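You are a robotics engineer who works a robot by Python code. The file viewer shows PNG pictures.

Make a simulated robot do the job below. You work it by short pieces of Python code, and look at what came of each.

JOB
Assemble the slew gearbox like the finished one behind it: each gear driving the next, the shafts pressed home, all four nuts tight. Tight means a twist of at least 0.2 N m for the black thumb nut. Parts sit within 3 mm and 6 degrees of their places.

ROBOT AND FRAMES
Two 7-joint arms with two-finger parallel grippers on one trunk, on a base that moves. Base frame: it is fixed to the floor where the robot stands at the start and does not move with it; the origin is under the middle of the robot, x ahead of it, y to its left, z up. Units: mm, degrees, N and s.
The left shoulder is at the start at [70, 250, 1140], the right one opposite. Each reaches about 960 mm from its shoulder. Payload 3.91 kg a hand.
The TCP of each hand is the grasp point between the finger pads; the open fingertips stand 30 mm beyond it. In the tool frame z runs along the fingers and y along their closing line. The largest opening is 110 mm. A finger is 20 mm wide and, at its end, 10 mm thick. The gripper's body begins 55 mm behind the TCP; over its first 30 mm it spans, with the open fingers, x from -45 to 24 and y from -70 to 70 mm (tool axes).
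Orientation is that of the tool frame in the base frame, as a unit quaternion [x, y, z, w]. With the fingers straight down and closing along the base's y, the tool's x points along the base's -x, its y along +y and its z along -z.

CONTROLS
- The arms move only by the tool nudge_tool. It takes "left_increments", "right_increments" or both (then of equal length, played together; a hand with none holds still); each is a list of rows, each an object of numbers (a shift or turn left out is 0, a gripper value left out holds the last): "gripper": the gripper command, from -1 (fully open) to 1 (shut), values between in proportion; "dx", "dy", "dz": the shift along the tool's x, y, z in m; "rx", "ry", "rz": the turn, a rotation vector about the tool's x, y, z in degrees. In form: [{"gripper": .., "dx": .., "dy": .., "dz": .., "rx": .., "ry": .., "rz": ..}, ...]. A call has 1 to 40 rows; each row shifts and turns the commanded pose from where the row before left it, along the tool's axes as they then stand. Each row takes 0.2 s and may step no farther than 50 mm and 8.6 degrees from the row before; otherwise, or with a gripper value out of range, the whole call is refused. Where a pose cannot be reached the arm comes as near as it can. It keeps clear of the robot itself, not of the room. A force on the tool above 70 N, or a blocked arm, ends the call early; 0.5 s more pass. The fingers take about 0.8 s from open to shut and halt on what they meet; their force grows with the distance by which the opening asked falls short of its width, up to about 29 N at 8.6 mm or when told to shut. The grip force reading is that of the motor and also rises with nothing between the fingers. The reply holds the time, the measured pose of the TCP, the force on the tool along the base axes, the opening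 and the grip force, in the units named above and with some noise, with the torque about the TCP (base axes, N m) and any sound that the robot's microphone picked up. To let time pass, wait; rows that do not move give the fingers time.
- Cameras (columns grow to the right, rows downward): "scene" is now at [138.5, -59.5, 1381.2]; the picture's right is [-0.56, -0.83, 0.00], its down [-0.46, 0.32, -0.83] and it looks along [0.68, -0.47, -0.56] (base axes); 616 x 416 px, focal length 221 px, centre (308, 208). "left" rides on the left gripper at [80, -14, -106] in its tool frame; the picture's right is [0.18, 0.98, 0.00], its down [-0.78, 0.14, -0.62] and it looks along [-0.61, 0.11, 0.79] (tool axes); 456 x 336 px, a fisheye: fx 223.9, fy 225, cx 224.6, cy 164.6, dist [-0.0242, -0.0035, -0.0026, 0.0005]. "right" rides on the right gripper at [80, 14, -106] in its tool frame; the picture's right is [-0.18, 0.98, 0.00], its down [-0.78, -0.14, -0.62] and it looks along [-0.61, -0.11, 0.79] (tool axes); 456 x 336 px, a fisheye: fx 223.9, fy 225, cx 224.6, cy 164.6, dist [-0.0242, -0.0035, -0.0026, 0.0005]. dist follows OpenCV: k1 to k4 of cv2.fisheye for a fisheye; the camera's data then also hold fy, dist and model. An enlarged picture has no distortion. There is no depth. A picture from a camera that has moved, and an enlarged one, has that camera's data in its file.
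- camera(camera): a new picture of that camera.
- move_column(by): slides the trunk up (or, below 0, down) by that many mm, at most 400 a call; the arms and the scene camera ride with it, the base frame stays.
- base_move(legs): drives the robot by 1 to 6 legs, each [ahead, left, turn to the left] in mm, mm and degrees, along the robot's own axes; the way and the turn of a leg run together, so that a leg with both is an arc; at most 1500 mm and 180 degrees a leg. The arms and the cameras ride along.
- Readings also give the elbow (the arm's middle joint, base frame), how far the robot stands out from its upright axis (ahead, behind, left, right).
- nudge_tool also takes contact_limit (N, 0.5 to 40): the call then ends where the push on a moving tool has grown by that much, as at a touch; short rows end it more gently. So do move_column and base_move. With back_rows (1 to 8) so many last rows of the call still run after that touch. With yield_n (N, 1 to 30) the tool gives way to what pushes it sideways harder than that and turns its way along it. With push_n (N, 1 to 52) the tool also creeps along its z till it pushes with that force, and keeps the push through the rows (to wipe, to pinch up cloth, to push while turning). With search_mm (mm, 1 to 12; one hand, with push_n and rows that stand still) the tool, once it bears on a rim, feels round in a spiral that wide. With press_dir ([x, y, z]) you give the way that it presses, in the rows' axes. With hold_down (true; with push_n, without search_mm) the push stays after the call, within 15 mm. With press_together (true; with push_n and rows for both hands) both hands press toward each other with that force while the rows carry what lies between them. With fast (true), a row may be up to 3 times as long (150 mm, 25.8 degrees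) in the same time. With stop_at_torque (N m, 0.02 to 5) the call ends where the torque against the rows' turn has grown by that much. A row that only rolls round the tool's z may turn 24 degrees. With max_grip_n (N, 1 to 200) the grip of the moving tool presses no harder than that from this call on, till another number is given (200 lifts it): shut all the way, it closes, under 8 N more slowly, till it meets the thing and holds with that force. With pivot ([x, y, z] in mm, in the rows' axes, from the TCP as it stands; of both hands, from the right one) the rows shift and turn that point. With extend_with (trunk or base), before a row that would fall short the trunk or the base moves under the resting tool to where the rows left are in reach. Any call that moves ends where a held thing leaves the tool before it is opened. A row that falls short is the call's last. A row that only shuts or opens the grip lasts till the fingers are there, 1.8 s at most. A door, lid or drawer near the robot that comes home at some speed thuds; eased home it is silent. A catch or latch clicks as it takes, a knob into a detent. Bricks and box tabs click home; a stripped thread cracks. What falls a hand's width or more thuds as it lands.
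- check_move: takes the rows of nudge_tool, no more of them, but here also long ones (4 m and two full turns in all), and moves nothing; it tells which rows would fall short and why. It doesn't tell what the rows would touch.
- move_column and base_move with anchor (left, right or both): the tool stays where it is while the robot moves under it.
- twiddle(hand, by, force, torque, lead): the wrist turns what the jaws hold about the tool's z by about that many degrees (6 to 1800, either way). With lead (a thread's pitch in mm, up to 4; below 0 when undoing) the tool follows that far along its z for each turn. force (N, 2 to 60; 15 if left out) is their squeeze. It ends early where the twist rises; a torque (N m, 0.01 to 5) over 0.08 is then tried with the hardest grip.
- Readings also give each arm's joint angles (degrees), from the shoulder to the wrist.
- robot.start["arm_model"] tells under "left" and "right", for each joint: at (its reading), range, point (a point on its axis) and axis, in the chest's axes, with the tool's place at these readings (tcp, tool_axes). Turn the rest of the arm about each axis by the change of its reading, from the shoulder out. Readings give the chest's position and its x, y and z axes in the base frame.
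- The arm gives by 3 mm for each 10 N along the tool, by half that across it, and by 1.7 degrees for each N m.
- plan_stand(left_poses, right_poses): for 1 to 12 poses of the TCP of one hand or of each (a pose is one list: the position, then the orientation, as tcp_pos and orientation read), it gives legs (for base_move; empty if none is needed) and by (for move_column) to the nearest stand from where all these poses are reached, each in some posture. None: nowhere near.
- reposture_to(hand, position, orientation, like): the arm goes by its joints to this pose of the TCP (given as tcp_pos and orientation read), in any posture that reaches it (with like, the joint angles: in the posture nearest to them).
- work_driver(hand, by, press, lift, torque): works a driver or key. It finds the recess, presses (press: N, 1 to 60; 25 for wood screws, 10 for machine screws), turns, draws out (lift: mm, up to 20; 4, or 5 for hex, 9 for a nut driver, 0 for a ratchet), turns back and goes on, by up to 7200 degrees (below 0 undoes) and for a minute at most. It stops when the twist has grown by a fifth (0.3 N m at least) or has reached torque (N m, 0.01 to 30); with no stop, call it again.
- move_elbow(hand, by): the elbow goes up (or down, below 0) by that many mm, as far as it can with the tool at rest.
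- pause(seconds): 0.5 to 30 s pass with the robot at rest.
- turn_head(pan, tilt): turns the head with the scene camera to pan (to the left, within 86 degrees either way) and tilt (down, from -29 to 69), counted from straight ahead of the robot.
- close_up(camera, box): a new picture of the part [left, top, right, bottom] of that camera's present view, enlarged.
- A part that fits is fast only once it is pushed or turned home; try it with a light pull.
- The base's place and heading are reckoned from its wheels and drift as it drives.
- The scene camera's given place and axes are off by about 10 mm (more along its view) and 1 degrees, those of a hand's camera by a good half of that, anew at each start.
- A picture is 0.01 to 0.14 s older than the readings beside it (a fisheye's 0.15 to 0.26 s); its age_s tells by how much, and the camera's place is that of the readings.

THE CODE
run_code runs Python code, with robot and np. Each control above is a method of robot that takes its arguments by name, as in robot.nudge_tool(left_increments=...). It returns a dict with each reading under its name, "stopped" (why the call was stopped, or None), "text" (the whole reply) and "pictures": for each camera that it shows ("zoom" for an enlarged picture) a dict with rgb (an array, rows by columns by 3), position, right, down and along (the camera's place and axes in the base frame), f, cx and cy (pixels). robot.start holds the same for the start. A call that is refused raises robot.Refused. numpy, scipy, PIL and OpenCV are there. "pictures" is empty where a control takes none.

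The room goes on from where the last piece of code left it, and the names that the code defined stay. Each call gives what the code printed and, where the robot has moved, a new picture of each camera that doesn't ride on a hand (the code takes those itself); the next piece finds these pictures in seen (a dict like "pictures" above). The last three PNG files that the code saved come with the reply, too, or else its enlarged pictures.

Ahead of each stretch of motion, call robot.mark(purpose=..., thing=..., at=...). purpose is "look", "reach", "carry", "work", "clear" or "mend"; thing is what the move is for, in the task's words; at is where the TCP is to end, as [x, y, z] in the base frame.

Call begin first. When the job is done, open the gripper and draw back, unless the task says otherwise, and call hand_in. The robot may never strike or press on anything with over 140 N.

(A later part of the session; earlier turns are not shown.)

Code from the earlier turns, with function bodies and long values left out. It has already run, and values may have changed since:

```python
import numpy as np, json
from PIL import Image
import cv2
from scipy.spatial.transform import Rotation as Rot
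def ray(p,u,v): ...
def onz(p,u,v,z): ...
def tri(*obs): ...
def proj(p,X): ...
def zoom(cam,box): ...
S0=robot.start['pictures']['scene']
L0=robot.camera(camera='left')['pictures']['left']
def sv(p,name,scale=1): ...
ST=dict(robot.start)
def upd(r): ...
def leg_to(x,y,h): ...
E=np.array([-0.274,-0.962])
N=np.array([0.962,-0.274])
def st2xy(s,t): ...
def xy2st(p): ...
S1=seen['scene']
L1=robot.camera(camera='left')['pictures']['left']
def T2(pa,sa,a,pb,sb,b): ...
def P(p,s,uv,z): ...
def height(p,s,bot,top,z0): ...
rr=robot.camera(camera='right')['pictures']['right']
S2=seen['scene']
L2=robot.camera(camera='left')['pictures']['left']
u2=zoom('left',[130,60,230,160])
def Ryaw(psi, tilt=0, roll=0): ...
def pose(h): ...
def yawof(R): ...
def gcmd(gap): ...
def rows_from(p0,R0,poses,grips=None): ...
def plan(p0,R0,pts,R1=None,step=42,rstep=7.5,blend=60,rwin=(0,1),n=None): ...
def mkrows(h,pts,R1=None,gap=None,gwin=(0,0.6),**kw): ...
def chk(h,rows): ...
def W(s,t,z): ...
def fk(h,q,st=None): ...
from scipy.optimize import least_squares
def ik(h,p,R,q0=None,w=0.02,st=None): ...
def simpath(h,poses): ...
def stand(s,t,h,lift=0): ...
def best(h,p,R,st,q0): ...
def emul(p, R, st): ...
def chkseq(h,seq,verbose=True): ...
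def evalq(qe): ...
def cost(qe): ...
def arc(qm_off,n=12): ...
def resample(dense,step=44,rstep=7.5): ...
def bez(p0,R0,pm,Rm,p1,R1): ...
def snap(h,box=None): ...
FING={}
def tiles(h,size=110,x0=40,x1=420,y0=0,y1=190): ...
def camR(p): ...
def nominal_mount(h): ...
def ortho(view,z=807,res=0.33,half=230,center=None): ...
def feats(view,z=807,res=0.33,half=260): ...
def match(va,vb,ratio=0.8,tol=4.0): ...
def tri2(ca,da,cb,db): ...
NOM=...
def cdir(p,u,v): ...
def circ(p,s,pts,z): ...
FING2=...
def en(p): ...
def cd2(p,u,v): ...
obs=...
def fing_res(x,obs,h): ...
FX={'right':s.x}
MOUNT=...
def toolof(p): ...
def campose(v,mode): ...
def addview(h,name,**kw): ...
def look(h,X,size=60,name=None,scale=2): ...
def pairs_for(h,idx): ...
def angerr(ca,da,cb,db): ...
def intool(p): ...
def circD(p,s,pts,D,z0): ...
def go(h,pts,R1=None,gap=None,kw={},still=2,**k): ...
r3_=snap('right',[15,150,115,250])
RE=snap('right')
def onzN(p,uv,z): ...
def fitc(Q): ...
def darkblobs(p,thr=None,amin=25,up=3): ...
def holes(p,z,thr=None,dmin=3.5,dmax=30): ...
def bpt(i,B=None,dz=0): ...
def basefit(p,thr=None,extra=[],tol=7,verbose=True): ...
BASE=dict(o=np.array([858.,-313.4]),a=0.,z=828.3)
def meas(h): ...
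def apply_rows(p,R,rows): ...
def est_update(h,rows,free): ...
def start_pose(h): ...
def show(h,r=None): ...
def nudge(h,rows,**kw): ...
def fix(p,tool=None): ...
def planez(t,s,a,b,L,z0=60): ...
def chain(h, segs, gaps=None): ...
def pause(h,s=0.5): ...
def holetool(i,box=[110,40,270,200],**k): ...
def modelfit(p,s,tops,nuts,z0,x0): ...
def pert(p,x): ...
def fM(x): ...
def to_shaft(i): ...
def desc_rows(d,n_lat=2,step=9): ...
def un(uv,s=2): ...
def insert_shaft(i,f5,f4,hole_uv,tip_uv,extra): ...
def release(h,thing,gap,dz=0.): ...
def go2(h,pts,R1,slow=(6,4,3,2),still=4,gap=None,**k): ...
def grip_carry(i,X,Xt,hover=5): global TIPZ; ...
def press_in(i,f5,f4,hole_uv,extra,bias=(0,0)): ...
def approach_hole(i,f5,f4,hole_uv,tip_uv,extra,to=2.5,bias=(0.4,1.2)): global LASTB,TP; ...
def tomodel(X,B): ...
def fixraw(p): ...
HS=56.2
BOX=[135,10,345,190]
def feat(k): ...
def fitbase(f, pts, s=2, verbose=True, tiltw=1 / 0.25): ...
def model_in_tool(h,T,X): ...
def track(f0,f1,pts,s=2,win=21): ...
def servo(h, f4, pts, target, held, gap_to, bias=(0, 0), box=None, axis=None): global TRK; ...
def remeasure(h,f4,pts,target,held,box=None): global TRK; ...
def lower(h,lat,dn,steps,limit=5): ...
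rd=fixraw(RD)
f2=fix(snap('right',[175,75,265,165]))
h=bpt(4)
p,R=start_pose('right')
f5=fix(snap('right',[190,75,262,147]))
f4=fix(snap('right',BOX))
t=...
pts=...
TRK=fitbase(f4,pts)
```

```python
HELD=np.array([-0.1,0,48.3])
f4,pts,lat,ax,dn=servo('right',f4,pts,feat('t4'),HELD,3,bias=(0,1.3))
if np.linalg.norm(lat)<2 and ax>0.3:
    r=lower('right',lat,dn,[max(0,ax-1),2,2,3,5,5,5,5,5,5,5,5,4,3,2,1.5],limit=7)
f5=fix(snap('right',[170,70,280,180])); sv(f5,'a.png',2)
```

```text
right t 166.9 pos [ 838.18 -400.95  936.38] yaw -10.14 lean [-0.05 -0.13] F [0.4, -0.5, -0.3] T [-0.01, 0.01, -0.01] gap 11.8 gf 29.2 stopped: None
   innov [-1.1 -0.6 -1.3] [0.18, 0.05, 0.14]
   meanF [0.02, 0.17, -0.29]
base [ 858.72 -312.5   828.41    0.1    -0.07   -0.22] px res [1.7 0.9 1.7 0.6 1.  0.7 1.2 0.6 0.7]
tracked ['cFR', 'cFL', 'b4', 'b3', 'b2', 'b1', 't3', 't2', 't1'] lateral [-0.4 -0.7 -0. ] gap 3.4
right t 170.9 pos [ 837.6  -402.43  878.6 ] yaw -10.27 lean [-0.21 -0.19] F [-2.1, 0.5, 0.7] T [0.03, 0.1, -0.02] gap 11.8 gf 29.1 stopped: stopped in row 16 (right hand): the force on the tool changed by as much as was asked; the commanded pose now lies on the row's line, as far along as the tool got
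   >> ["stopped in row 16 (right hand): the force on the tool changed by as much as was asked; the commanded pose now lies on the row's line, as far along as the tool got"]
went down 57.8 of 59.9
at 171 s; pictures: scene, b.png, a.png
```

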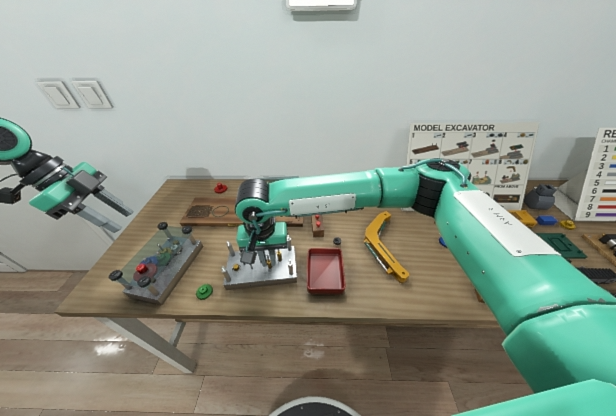

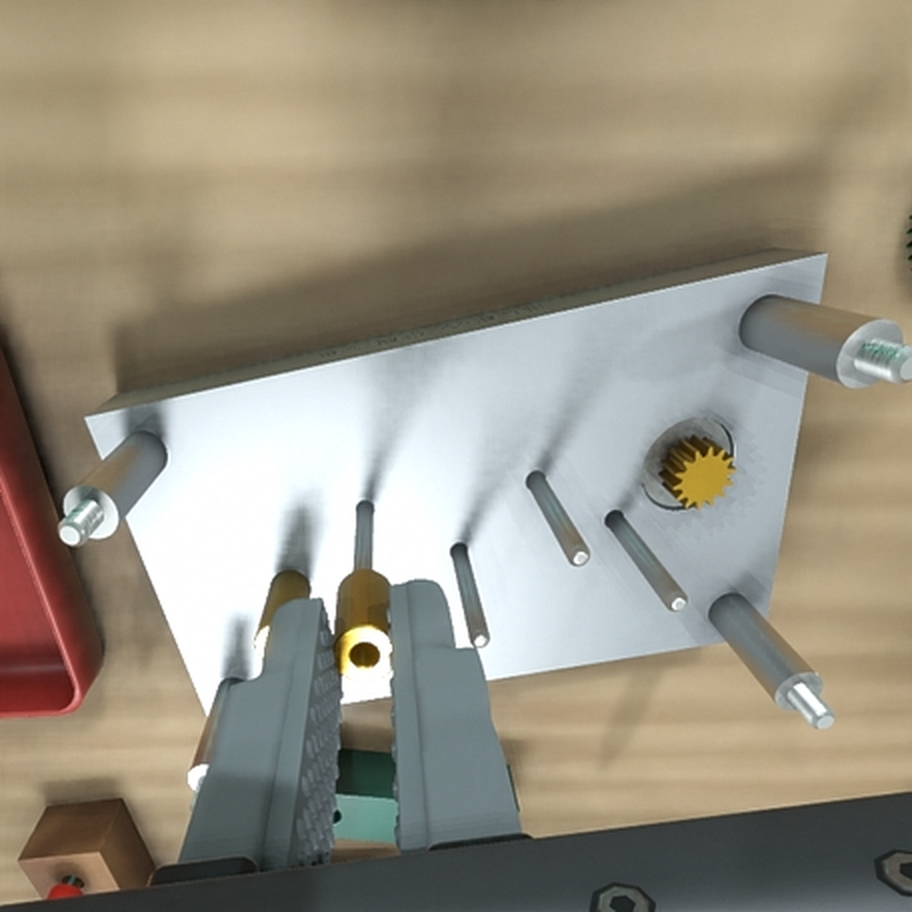

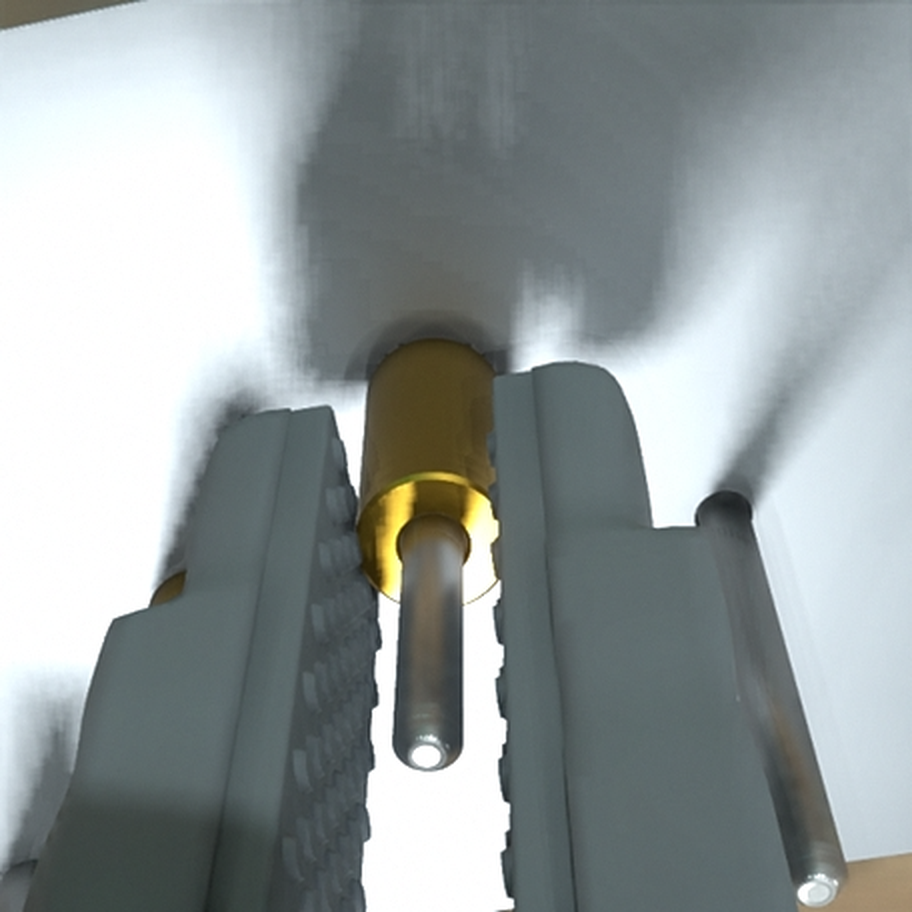

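```python
a=zoom('scene',[515,175,616,243]); sv(a,'a.png',1.7)
Image.fromarray(rr['rgb'][130:230,30:440]).resize((1640,400),Image.LANCZOS).save('b.png')
Image.fromarray(np.vstack([cv2.resize(S0['rgb'][210:320,185:430],None,fx=5,fy=5,interpolation=cv2.INTER_CUBIC),cv2.resize(L0['rgb'][40:150,0:245],None,fx=5,fy=5,interpolation=cv2.INTER_CUBIC)])).save('c.png')
```

```text
at 171 s; pictures: a.png, b.png, c.png
```

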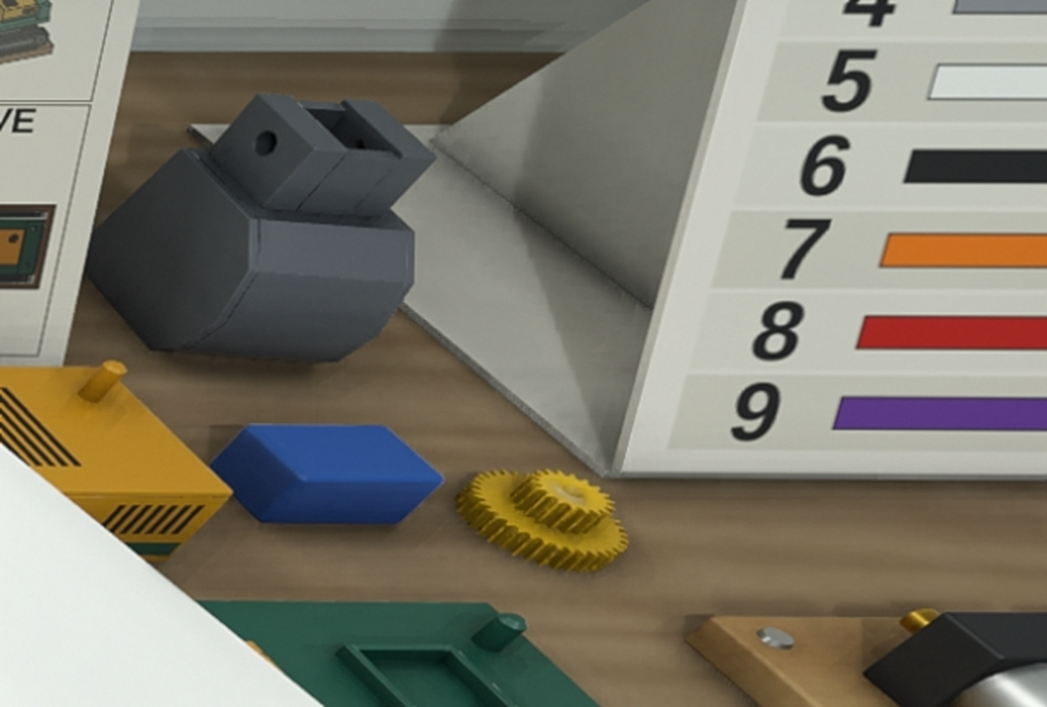

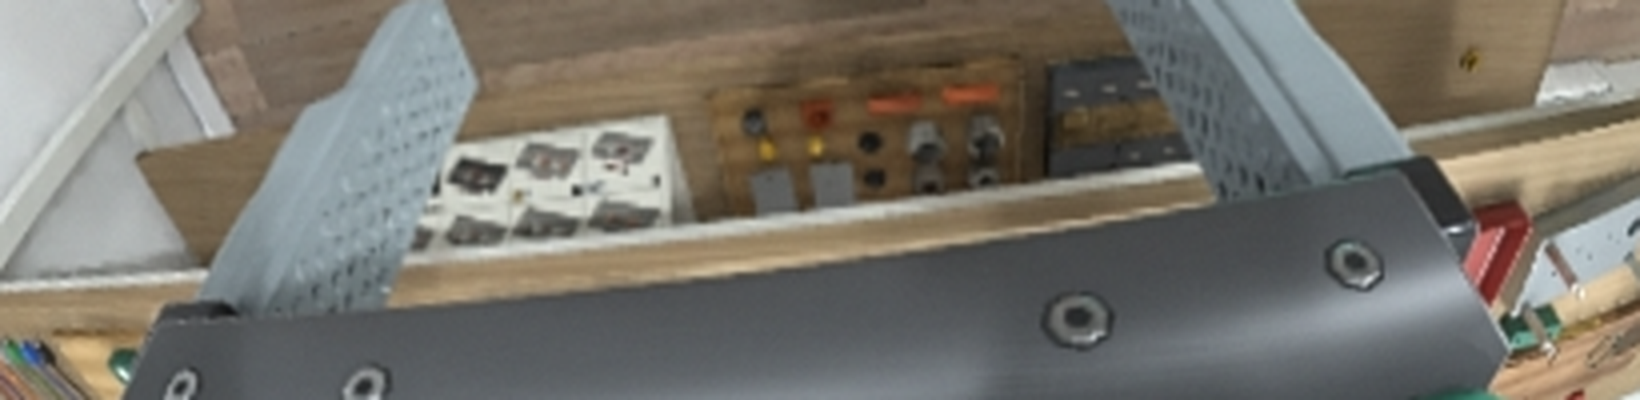

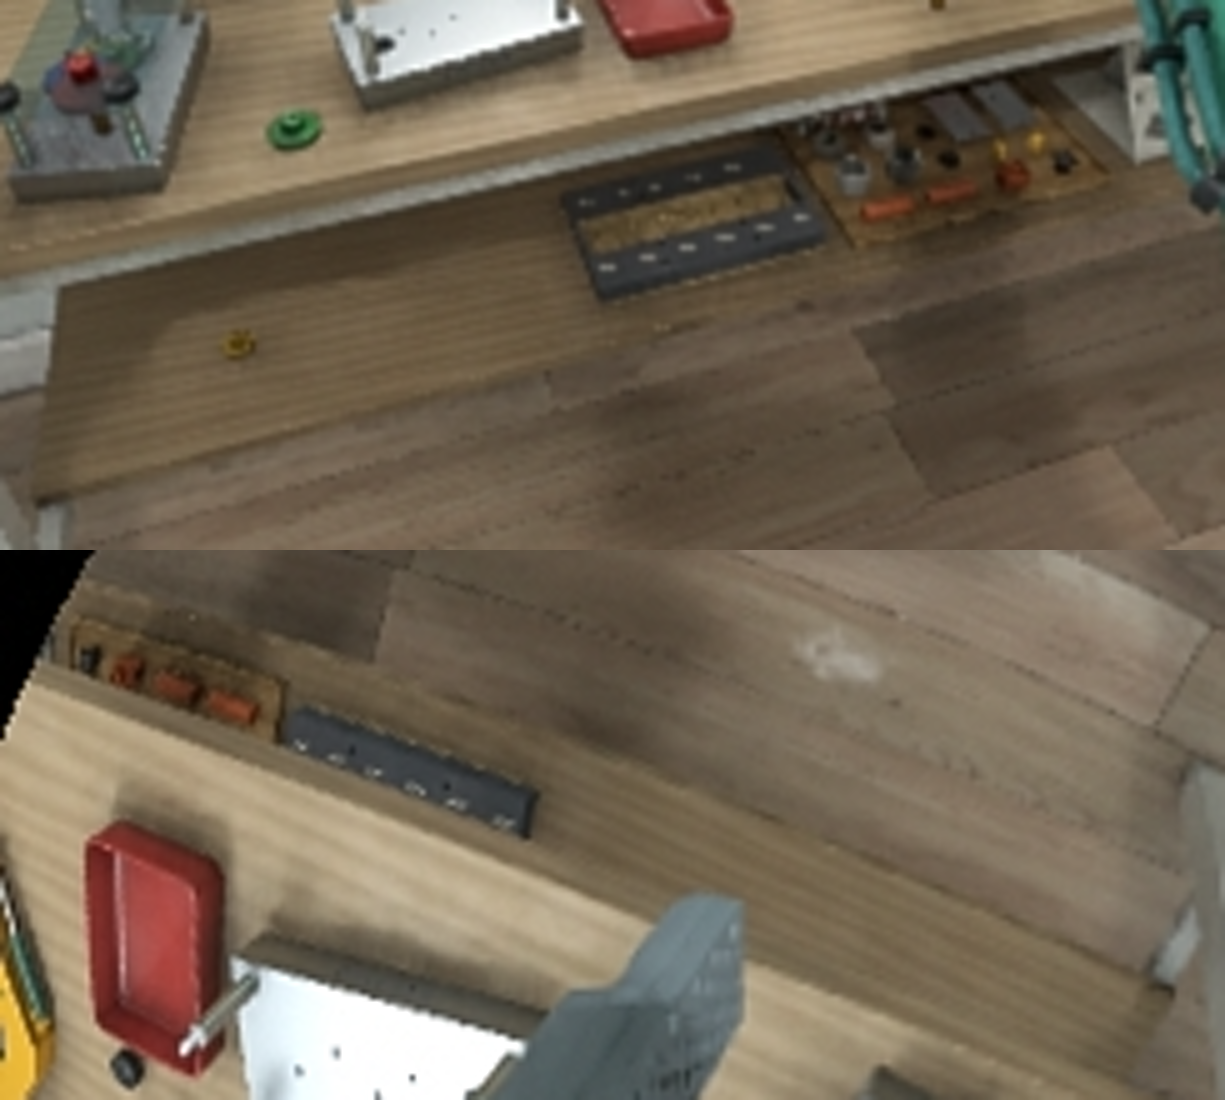

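```python
Image.fromarray(np.hstack([en(p)[:700] for p in FING2['left']])).save('a.png')
Image.fromarray(np.hstack([en(p)[150:850] for p in FING['left']])).save('b.png')
```

```text
at 171 s; pictures: a.png, b.png
```

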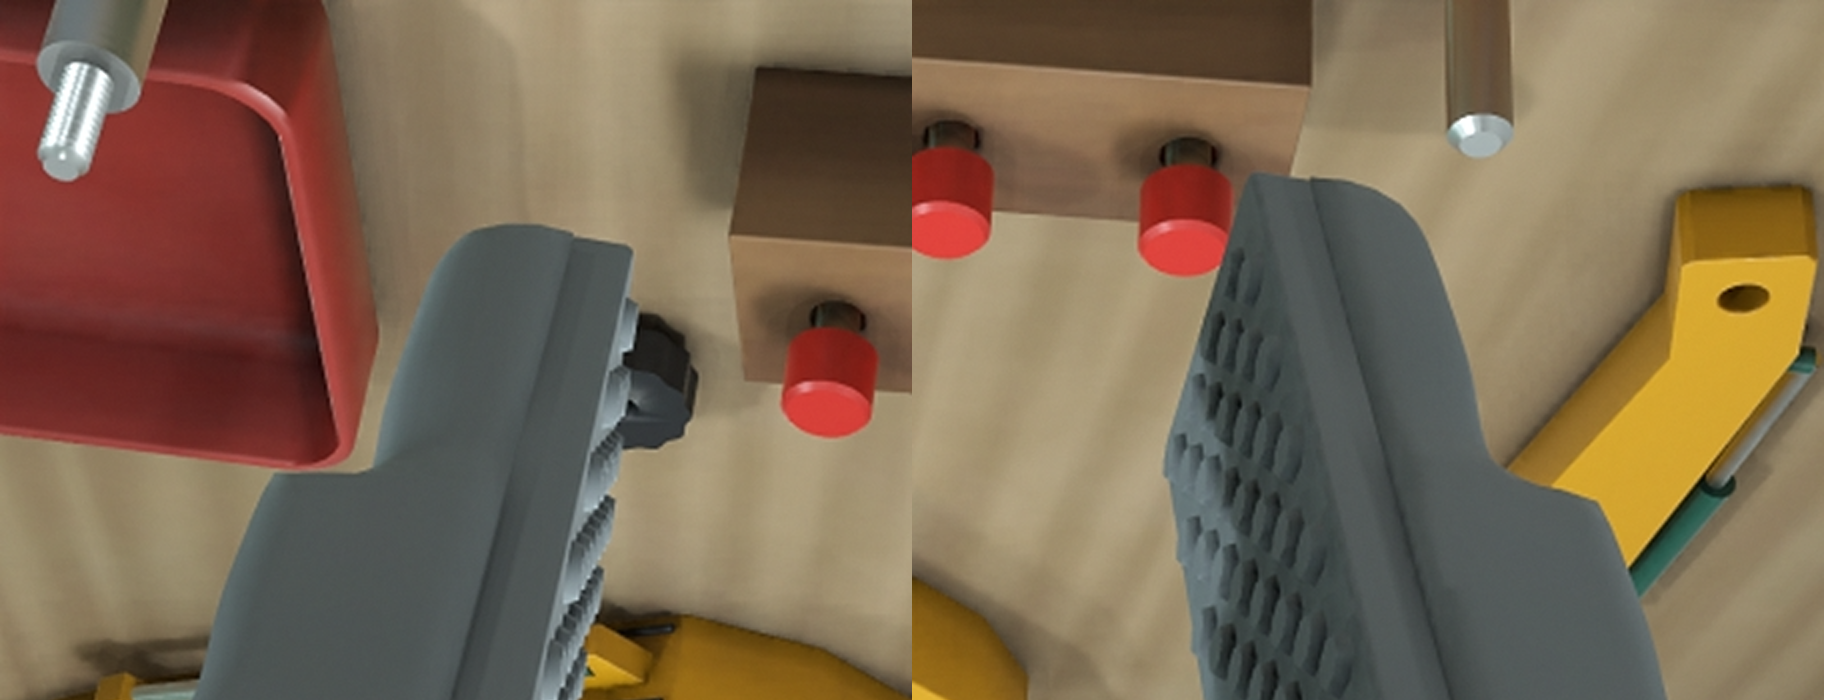

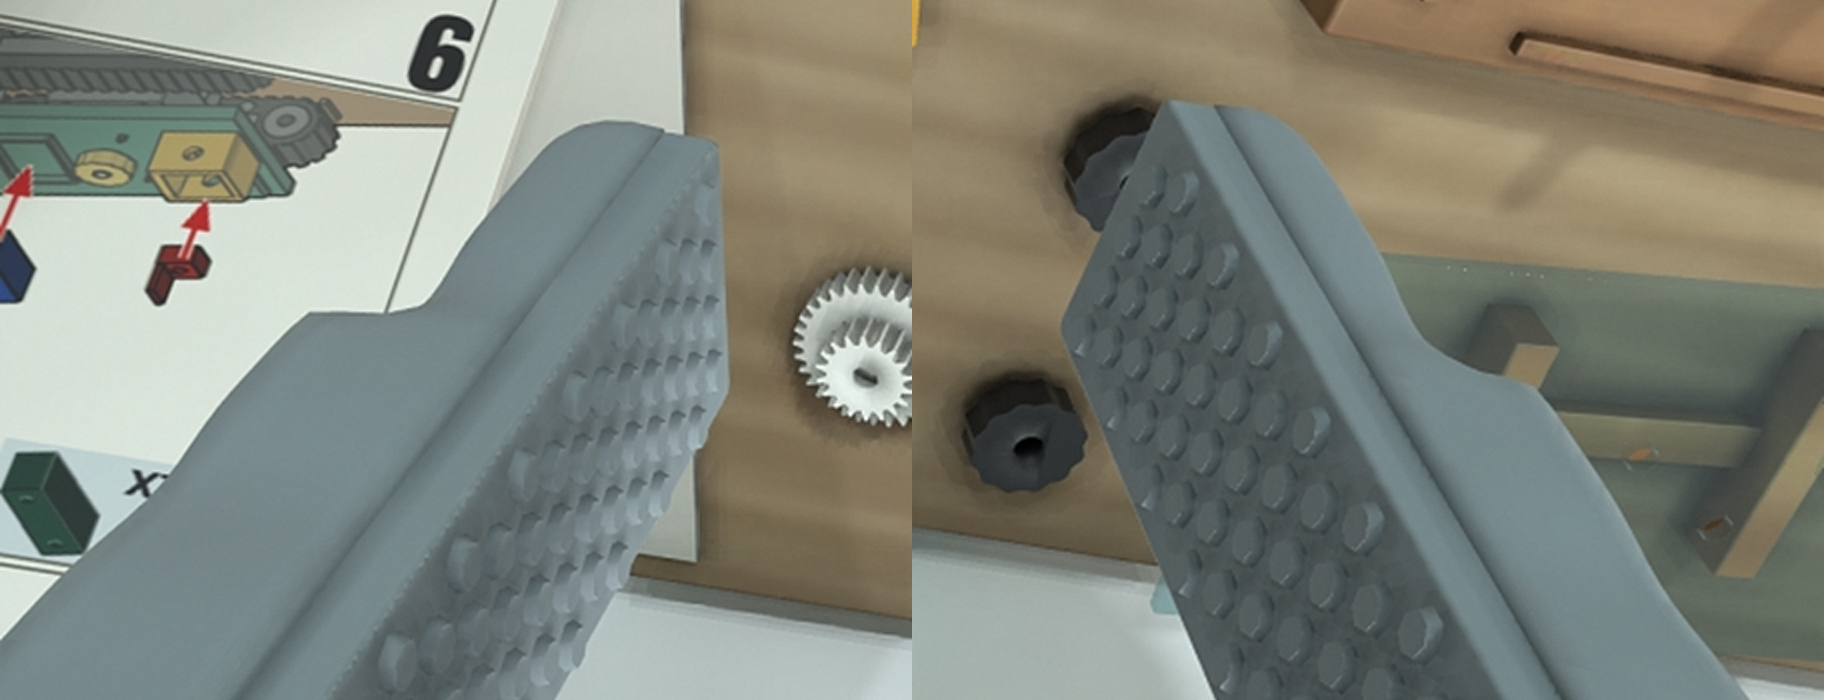

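```python
F1,F2=FING['left'],FING2['left']
obsL=[('near',-1,40.4,cd2(F2[0],631,246)),('gro',-1,40.4,cd2(F2[0],572,235)),('sho',-1,40.4,cd2(F2[0],275,474)),
('near',1,40.4,cd2(F2[1],341,174)),('gro',1,40.4,cd2(F2[1],399,179)),('sho',1,40.4,cd2(F2[1],682,501)),('far',1,40.4,cd2(F2[1],253,452)),
('near',-1,109.9,cd2(F1[0],716,291)),('gro',-1,109.9,cd2(F1[0],663,281)),('sho',-1,109.9,cd2(F1[0],309,463)),('far',-1,109.9,cd2(F1[0],729,539)),
('near',1,109.9,cd2(F1[1],259,250)),('gro',1,109.9,cd2(F1[1],303,255)),('sho',1,109.9,cd2(F1[1],625,540)),('far',1,109.9,cd2(F1[1],149,478))]
for i,(u,v) in enumerate([(706,203),(670,262),(626,327),(579,397),(525,476),(467,564),(400,664)]): obsL.append((('dL',i),-1,109.9,cd2(F1[0],u,v+150)))
for i,(u,v) in enumerate([(1181,192),(1220,265),(1262,343),(1308,430),(1359,527),(1417,635)]): obsL.append((('dR',i),1,109.9,cd2(F1[1],u-912,v+150)))
s=least_squares(lambda x:np.r_[fing_res(np.r_[x[:6],x[12:]],obs,'right'),fing_res(x[6:],obsL,'left')],np.r_[FX['right'][:6],np.zeros(6),FX['right'][6:]])
with np.printoptions(precision=2): print(s.x[:6],s.x[6:12],s.x[12:],s.fun.std())
xl=s.x[6:12]
MOUNT['left']=(NOM['left'][0]+xl[:3],Rot.from_rotvec(np.radians(xl[3:6])).as_matrix()@NOM['left'][1])
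def wh(p,h): q=dict(p); q['hand']=h; return q
tR=intool(wh(RE,'right'))
for nm,uv,z in [('rail end -y',(105,500),-80),('rail end +y',(815,440),-80),('rail top -y',(143,421),-55),('rail top +y',(760,347),-55),('green -y',(70,620),-100),('green +y',(863,575),-100)]:
    o,d=ray(tR,uv[0]/2,uv[1]/2); print(nm,o+d*(24-o[0])/d[0])
u2f=fixraw(wh(u2,'left')); L2f=fixraw(wh(L2,'left')); L1f=fixraw(wh(L1,'left'))
wg=P(u2f,2,(352,684),817); print('white',xy2st(wg),'small',xy2st(P(u2f,2,(405,303),809)),'plate',xy2st(P(u2f,2,(194,130),802)),xy2st(P(u2f,2,(217,830),802)),'table back',xy2st(P(u2f,2,(300,862),800)))
X,e=tri((S1,326,101),(L1f,0,0)) if False else (None,None)
Image.fromarray(np.hstack([cv2.resize(S1['rgb'][75:135,0:100],None,fx=7,fy=7,interpolation=cv2.INTER_CUBIC),cv2.resize(L1['rgb'][270:330,356:456],None,fx=7,fy=7,interpolation=cv2.INTER_CUBIC)])).save('a.png')
Image.fromarray(np.hstack([cv2.resize(S2['rgb'][110:240,290:390],None,fx=6,fy=6,interpolation=cv2.INTER_CUBIC),cv2.resize(L2['rgb'][100:230,0:160],None,fx=6,fy=6,interpolation=cv2.INTER_CUBIC)])).save('b.png')
```

```text
[-11.37  -0.51   6.87  -0.13  -0.22  -0.11] [-1.29  0.15 -1.45  0.28 -0.28 -0.  ] [19.37  0.92  9.9   4.2  29.84 10.17 14.51  0.53  7.69  0.02 24.97 21.07
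  8.34  7.92] 0.058852530513012306
rail end -y [ 24.  -53.4 -74.6]
rail end +y [ 24.   54.  -75.6]
rail top -y [ 24.  -53.2 -56.2]
rail top +y [ 24.   54.3 -56.9]
green -y [ 24.  -51.7 -98.1]
green +y [ 24.   52.3 -95.9]
white [935.6 504.7] small [925.7 405.4] plate [974.1 378.2] [977.1 569.9] table back [954.2 578.6]
at 171 s; pictures: a.png, b.png
```

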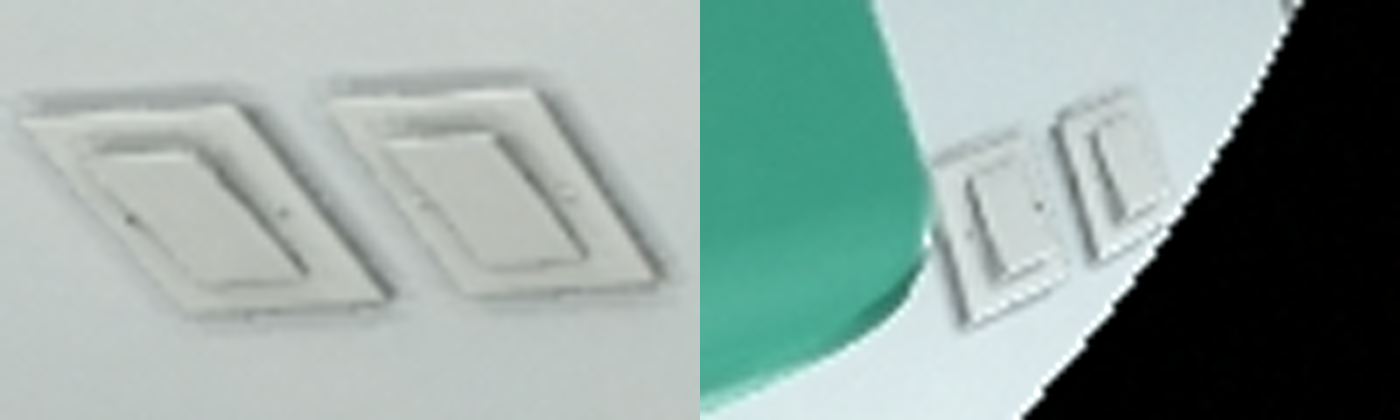

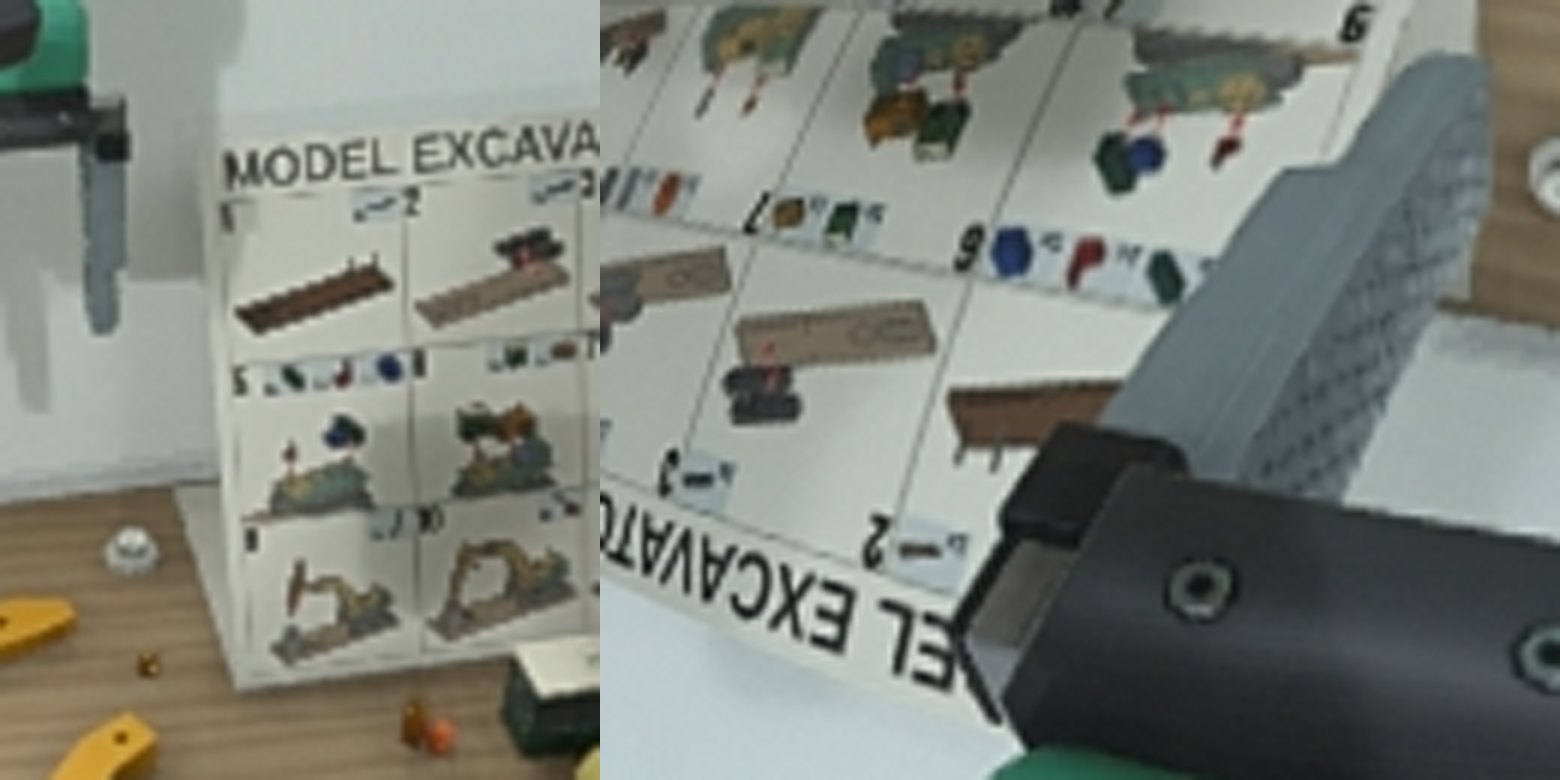

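```python
X,e=tri((S1,485/7-.5,75+198/7-.5),(L1f,356+305/7-.5,270+222/7-.5)); print('switch',xy2st(X),X[2],e)
X,e=tri((S2,290+412/6-.5,110+200/6-.5),(L2f,273/6-.5,100+540/6-.5)); print('manual 2',xy2st(X),X[2],e)
X,e=tri((S2,290+420/6-.5,110+360/6-.5),(L2f,368/6-.5,100+245/6-.5)); print('manual 6',xy2st(X),X[2],e)
X,e=tri((S2,290+203/6-.5,110+142/6-.5),(S1,391,106)); print('manual top',xy2st(X),X[2],e)
rdf=fixraw(wh(r3_,'right'))
for nm,uv,z in [('yellow',(340,362),817),('recv corner',(345,390),802),('manual R corner',(657,388),802),('bucket front',(530,432),805),('blue block',(455,358),822)]: print(nm,xy2st(P(rdf,2,uv,z)),P(rdf,2,uv,z))
print('small now',xy2st(P(rd,2,(590,318),809)))
```

```text
switch [-129.9  605.7] 1138.6417843650825 [1.8, 1.8]
manual 2 [1082.3  493.1] 1043.504348460705 [3.9, 3.9]
manual 6 [1082.1  451. ] 970.7091524405427 [4.3, 4.3]
manual top [970.3 518.3] 1086.234060084394 [8.9, 8.9]
yellow [1491.   300.4] [  741.5 -1379.9   817. ]
recv corner [1539.1  322.3] [  749.4 -1432.1   802. ]
manual R corner [1394.1  369.5] [  834.5 -1305.6   802. ]
bucket front [1476.8  373. ] [  815.2 -1386.1   805. ]
blue block [1430.8  312.3] [  769.4 -1325.2   822. ]
small now [922.5 401.6]
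at 171 s; pictures: none, as the robot has not moved
```

```python
def tcp_for(Xw,Xt,R): return np.array(Xw,float)-R.apply(Xt)
SPS=P(rd,2,(590,318),809)+[0,0,0]; print(SPS)
Rs=Ryaw(-106,tilt=10)
release('right','middle spacer',22)
pg=tcp_for([SPS[0],SPS[1],803],[0,0,30],Rs)
robot.mark(purpose='reach',thing='small brass spacer',at=pg.tolist())
p,R=start_pose('right'); ph=pg+[0,0,26]+np.r_[-8*E,0]
go2('right',[[p[0],p[1],955],ph+[0,0,75]+np.r_[-25*E-20*N,0],ph],Rs,gap=26,gwin=(0.3,0.7),blend=35,rwin=(0.15,0.85))
f1=fix(snap('right',[175,60,275,160])); sv(f1,'a.png',2)
RG=snap('right'); sv(RG,'b.png',2); print(ST['right_joint angles'])
```

```text
[ 994.5 -860.9  809. ]
right t 171.4 pos [ 838.17 -402.7   878.47] yaw -10.22 lean [-0.28 -0.2 ] F [-0.5, -0.4, -0.6] T [0.01, 0.03, -0.01] gap 21.9 gf 0.1 stopped: None
   innov [ 1.1 -0.5 -0.3] [0.07, 0.19, -0.14]
   meanF [-0.91, 0.16, 0.26]
right t 177.3 pos [ 999.04 -848.03  858.66] yaw -105.94 lean [-2.72 -9.6 ] F [1.0, -0.2, 0.3] T [-0.02, 0.01, 0.03] gap 25.2 gf 0.1 stopped: None
   innov [1.9 0.4 0.2] [-0.1, -0.09, -0.16]
   meanF [0.22, 0.02, 0.11]
[82.0, 43.0, -89.6, 69.1, -101.9, 88.9, -52.8]
at 177 s; pictures: scene, a.png, b.png
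```

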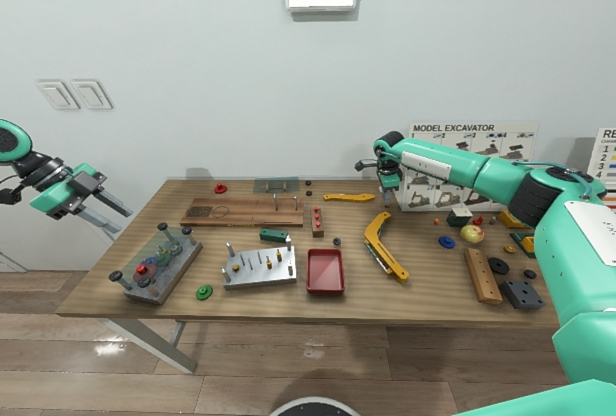

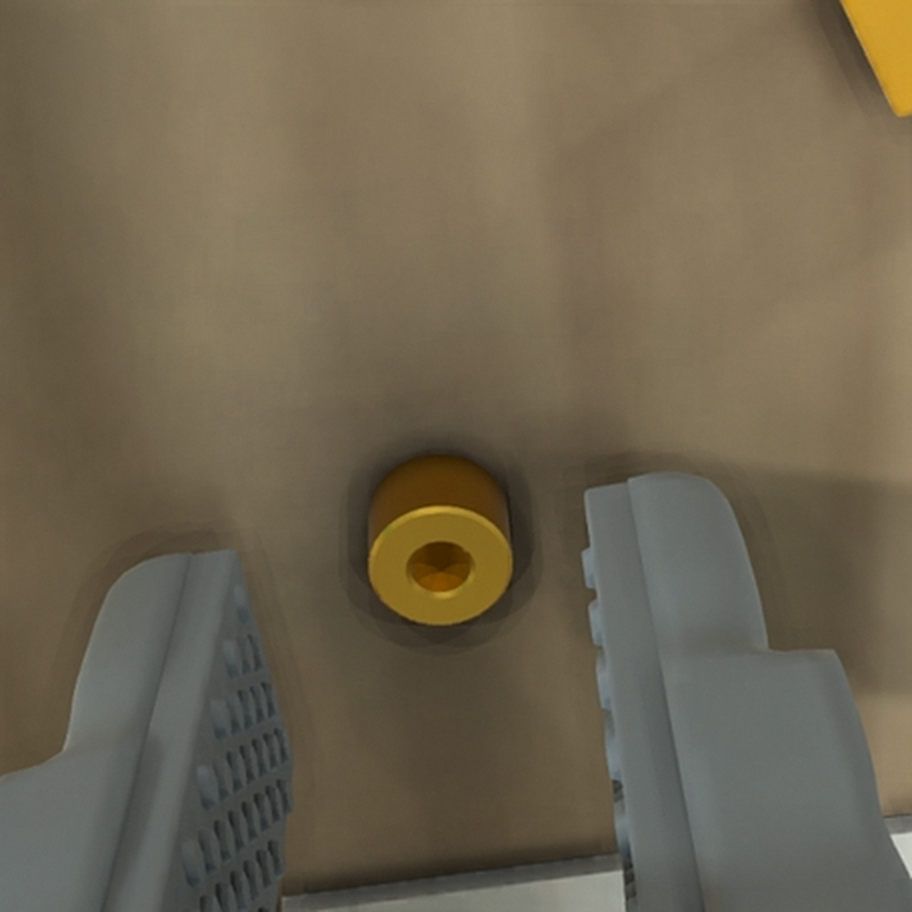

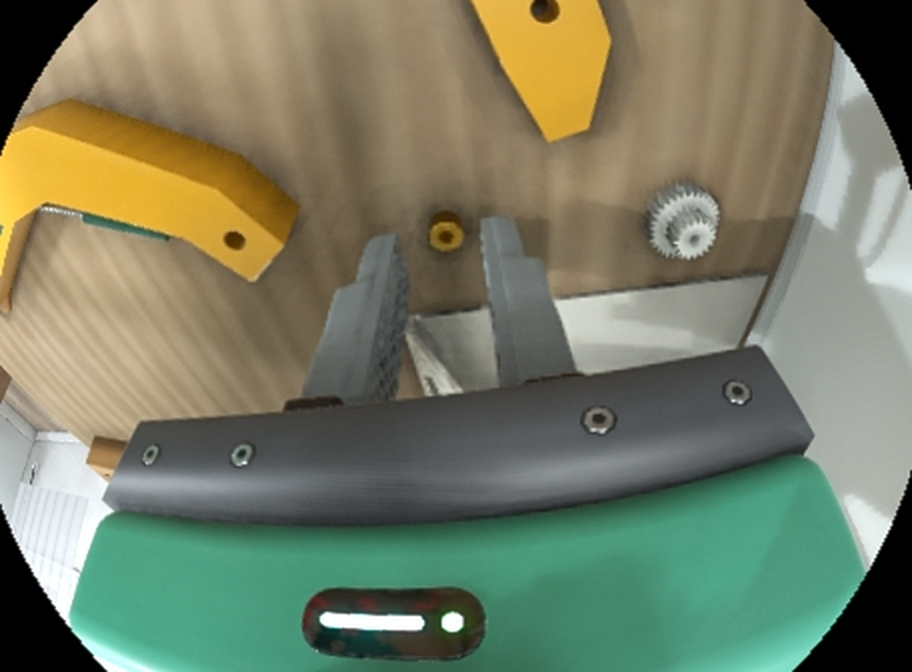

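```python
def totool(h,X): p,R=start_pose(h); return R.inv().apply(np.array(X,float)-p)
def world_rows(h,D,n_lat=2,step=8):
    p,R=start_pose(h); n=max(n_lat+1,int(np.ceil(abs(D[2])/step))+1); w=np.minimum(np.minimum(np.arange(1,n+1),np.arange(n,0,-1))/2.,1); w=w/w.sum()
    return [dict(zip(('dx','dy','dz'),map(float,R.inv().apply([D[0]/n_lat*(i<n_lat),D[1]/n_lat*(i<n_lat),D[2]*w[i]])/1000))) for i in range(n)]
with np.printoptions(precision=2):
    top=circD(f1,2,[(368,565),(513,562),(440,505),(440,626),(389,523),(492,521),(390,607),(492,605)],13,809); print('top',top,xy2st(top))
    for L in (7,8,9): print(L,circ(f1,2,[(370,505),(388,473),(440,455),(490,472),(509,505)],top[2]-L))
    wz=fix(snap('right',[305,75,377,147])); sv(wz,'b.png',2)
    print('plate edge',xy2st(P(f1,2,(450,872),802)))
p,R=start_pose('right'); pg=tcp_for([top[0],top[1],top[2]-8.5+3.6],[0.5,0,30],R); D=pg-p; print(D)
nudge('right',world_rows('right',D)+[{}]*3,contact_limit=4)
f2=fix(snap('right',[180,85,270,175])); sv(f2,'a.png',2)
```

```text
top [ 995.05 -861.14  809.08] [922.52 402.17]
7 (array([ 995.33, -860.71]), np.float64(12.934505687205126))
8 (array([ 995.05, -861.35]), np.float64(13.025298944564748))
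9 (array([ 994.77, -861.99]), np.float64(13.116092202344513))
plate edge [968.4  395.12]
[ -2.7  -8.6 -24.9]
right t 179.8 pos [ 997.28 -856.75  834.  ] yaw -105.91 lean [-2.67 -9.63] F [0.8, 0.0, 0.5] T [0.02, 0.01, 0.02] gap 25.2 gf 0.1 stopped: None
   innov [ 1.9 -0.3  0.4] [-0.14, -0.05, -0.11]
   meanF [0.16, -0.2, 0.13]
at 180 s; pictures: scene, b.png, a.png
```

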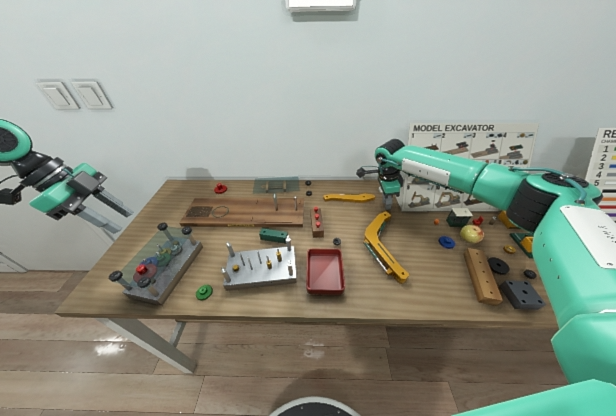

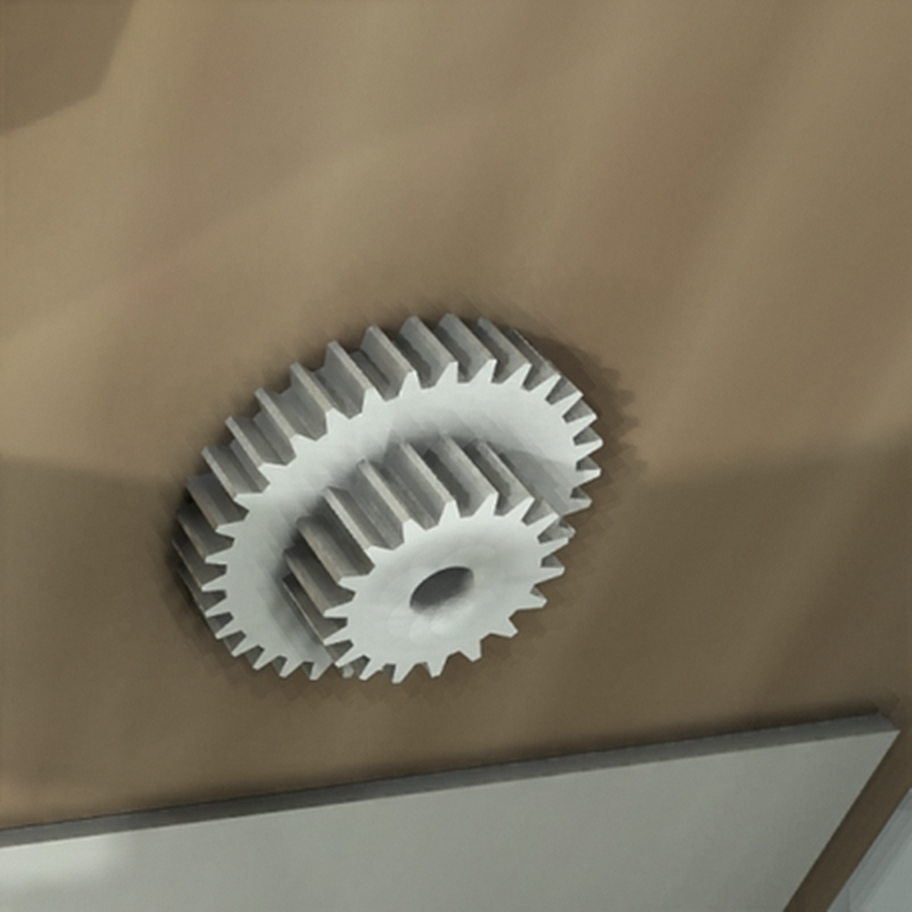

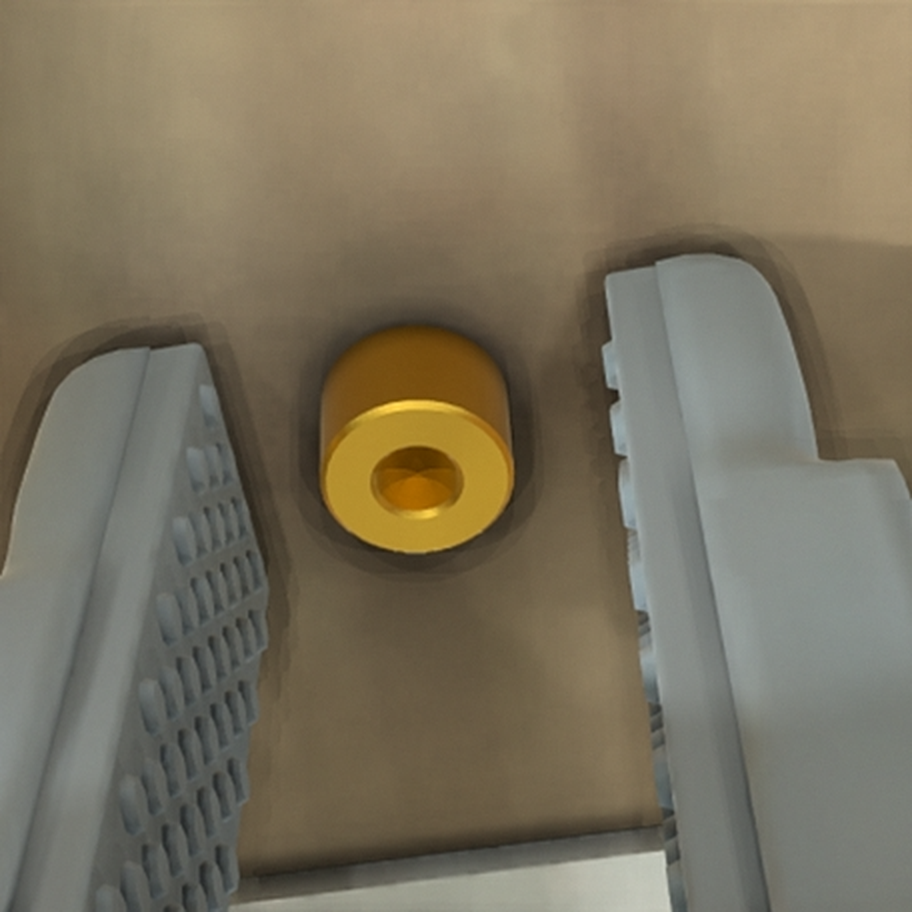

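```python
with np.printoptions(precision=2):
    top=circD(f2,2,[(320,480),(515,474),(415,400),(416,554),(347,424),(486,423),(350,533),(485,530)],13,809); print('top',top,'tool',totool('right',top))
    print('bot',circ(f2,2,[(323,392),(345,350),(412,325),(478,345),(507,388)],top[2]-8))
    print('low corner z',start_pose('right')[0][2]+start_pose('right')[1].apply([10,0,30])[2],'table',top[2]-8.5)
    wt=[(202,590),(205,560),(215,529),(233,497),(261,466),(294,437),(330,411),(370,390),(412,373),(455,363),(494,360),(528,364),(558,375),(581,392),(597,415),(603,441),(600,470),(590,503),(206,615),(216,637),(232,655),(254,669),(282,676),(313,679)]
    pt=[(325,615),(336,583),(368,548),(408,521),(451,502),(495,494),(530,498),(556,514),(566,540),(563,570),(547,603),(516,633),(478,657),(437,676),(398,682),(362,679),(336,665),(324,642)]
    for z in (807,808,809): print('wheel',z,circ(wz,2,wt,z))
    for z in (816,817,818): print('pinion',z,circ(wz,2,pt,z))
    wb=[(173,545),(177,515),(186,483),(203,450),(228,418),(258,389),(293,363),(331,342),(372,326),(412,316),(450,314),(482,318)]
    print('wheel bottom',circ(wz,2,wb,800))
```

```text
top [ 995.15 -861.22  808.76] tool [-0.41 -0.85 25.7 ]
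bot (array([ 995.28, -861.03]), np.float64(12.821775541360255))
low corner z 802.7129637804812 table 800.2634095075005
wheel 807 (array([1087.4 , -898.97]), np.float64(34.12992960379738))
wheel 808 (array([1087.02, -898.03]), np.float64(33.88177901108057))
wheel 809 (array([1086.64, -897.09]), np.float64(33.63362841847307))
pinion 816 (array([1087.62, -899.44]), np.float64(20.128953329147286))
pinion 817 (array([1087.21, -898.43]), np.float64(19.972353073178912))
pinion 818 (array([1086.81, -897.42]), np.float64(19.81575281694609))
wheel bottom (array([1087.01, -897.76]), np.float64(33.41909687569911))
at 180 s; pictures: none, as the robot has not moved
```

```python
p,R=start_pose('right'); dn=R.inv().apply([0,0,-1.])
nudge('right',[dict(dx=dn[0]*0.0014,dy=-0.00085,dz=dn[2]*0.0014),{},dict(gripper=1.0),{},{}])
f2=fix(snap('right',[180,85,270,175])); sv(f2,'c.png',2)
HELD=np.array([-0.41,0,25.7])+dn*(8.5-1.4); print(HELD)
Rp=Ryaw(-10,tilt=10); pp=tcp_for(bpt(2,dz=HS+7),HELD,Rp)
robot.mark(purpose='carry',thing='small spacer onto shaft 2',at=(pp-[0,0,63]).tolist())
p,R=start_pose('right')
go2('right',[p+[0,0,75]+np.r_[-25*E-10*N,0],[pp[0],pp[1],965],pp+[1,0,0]],Rp,blend=40,slow=(4,3,2),rwin=(0.2,0.85))
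f5=fix(snap('right',[190,85,262,157])); sv(f5,'a.png',2)
f4=fix(snap('right',BOX)); sv(f4,'b.png',2)
```

```text
right t 181.2 pos [ 996.99 -856.32  832.26] yaw -105.89 lean [-2.67 -9.64] F [-0.1, -0.7, 0.4] T [0.01, 0.03, 0.03] gap 11.1 gf 28.8 stopped: None
   innov [ 1.1  0.4 -0.7] [-0.03, -0.02, -0.04]
   meanF [0.05, -0.05, 0.3]
[ 0.8 -0.  32.7]
right t 187.5 pos [ 843.06 -353.31  924.08] yaw -9.89 lean [ 9.85 -1.63] F [0.6, -0.1, 0.5] T [-0.01, 0.02, 0.01] gap 11.1 gf 28.6 stopped: None
   innov [-0.5  0.4  0.5] [-0.29, -0.09, -0.32]
   meanF [0.0, -0.06, 0.21]
at 188 s; pictures: scene, c.png, a.png, b.png
```

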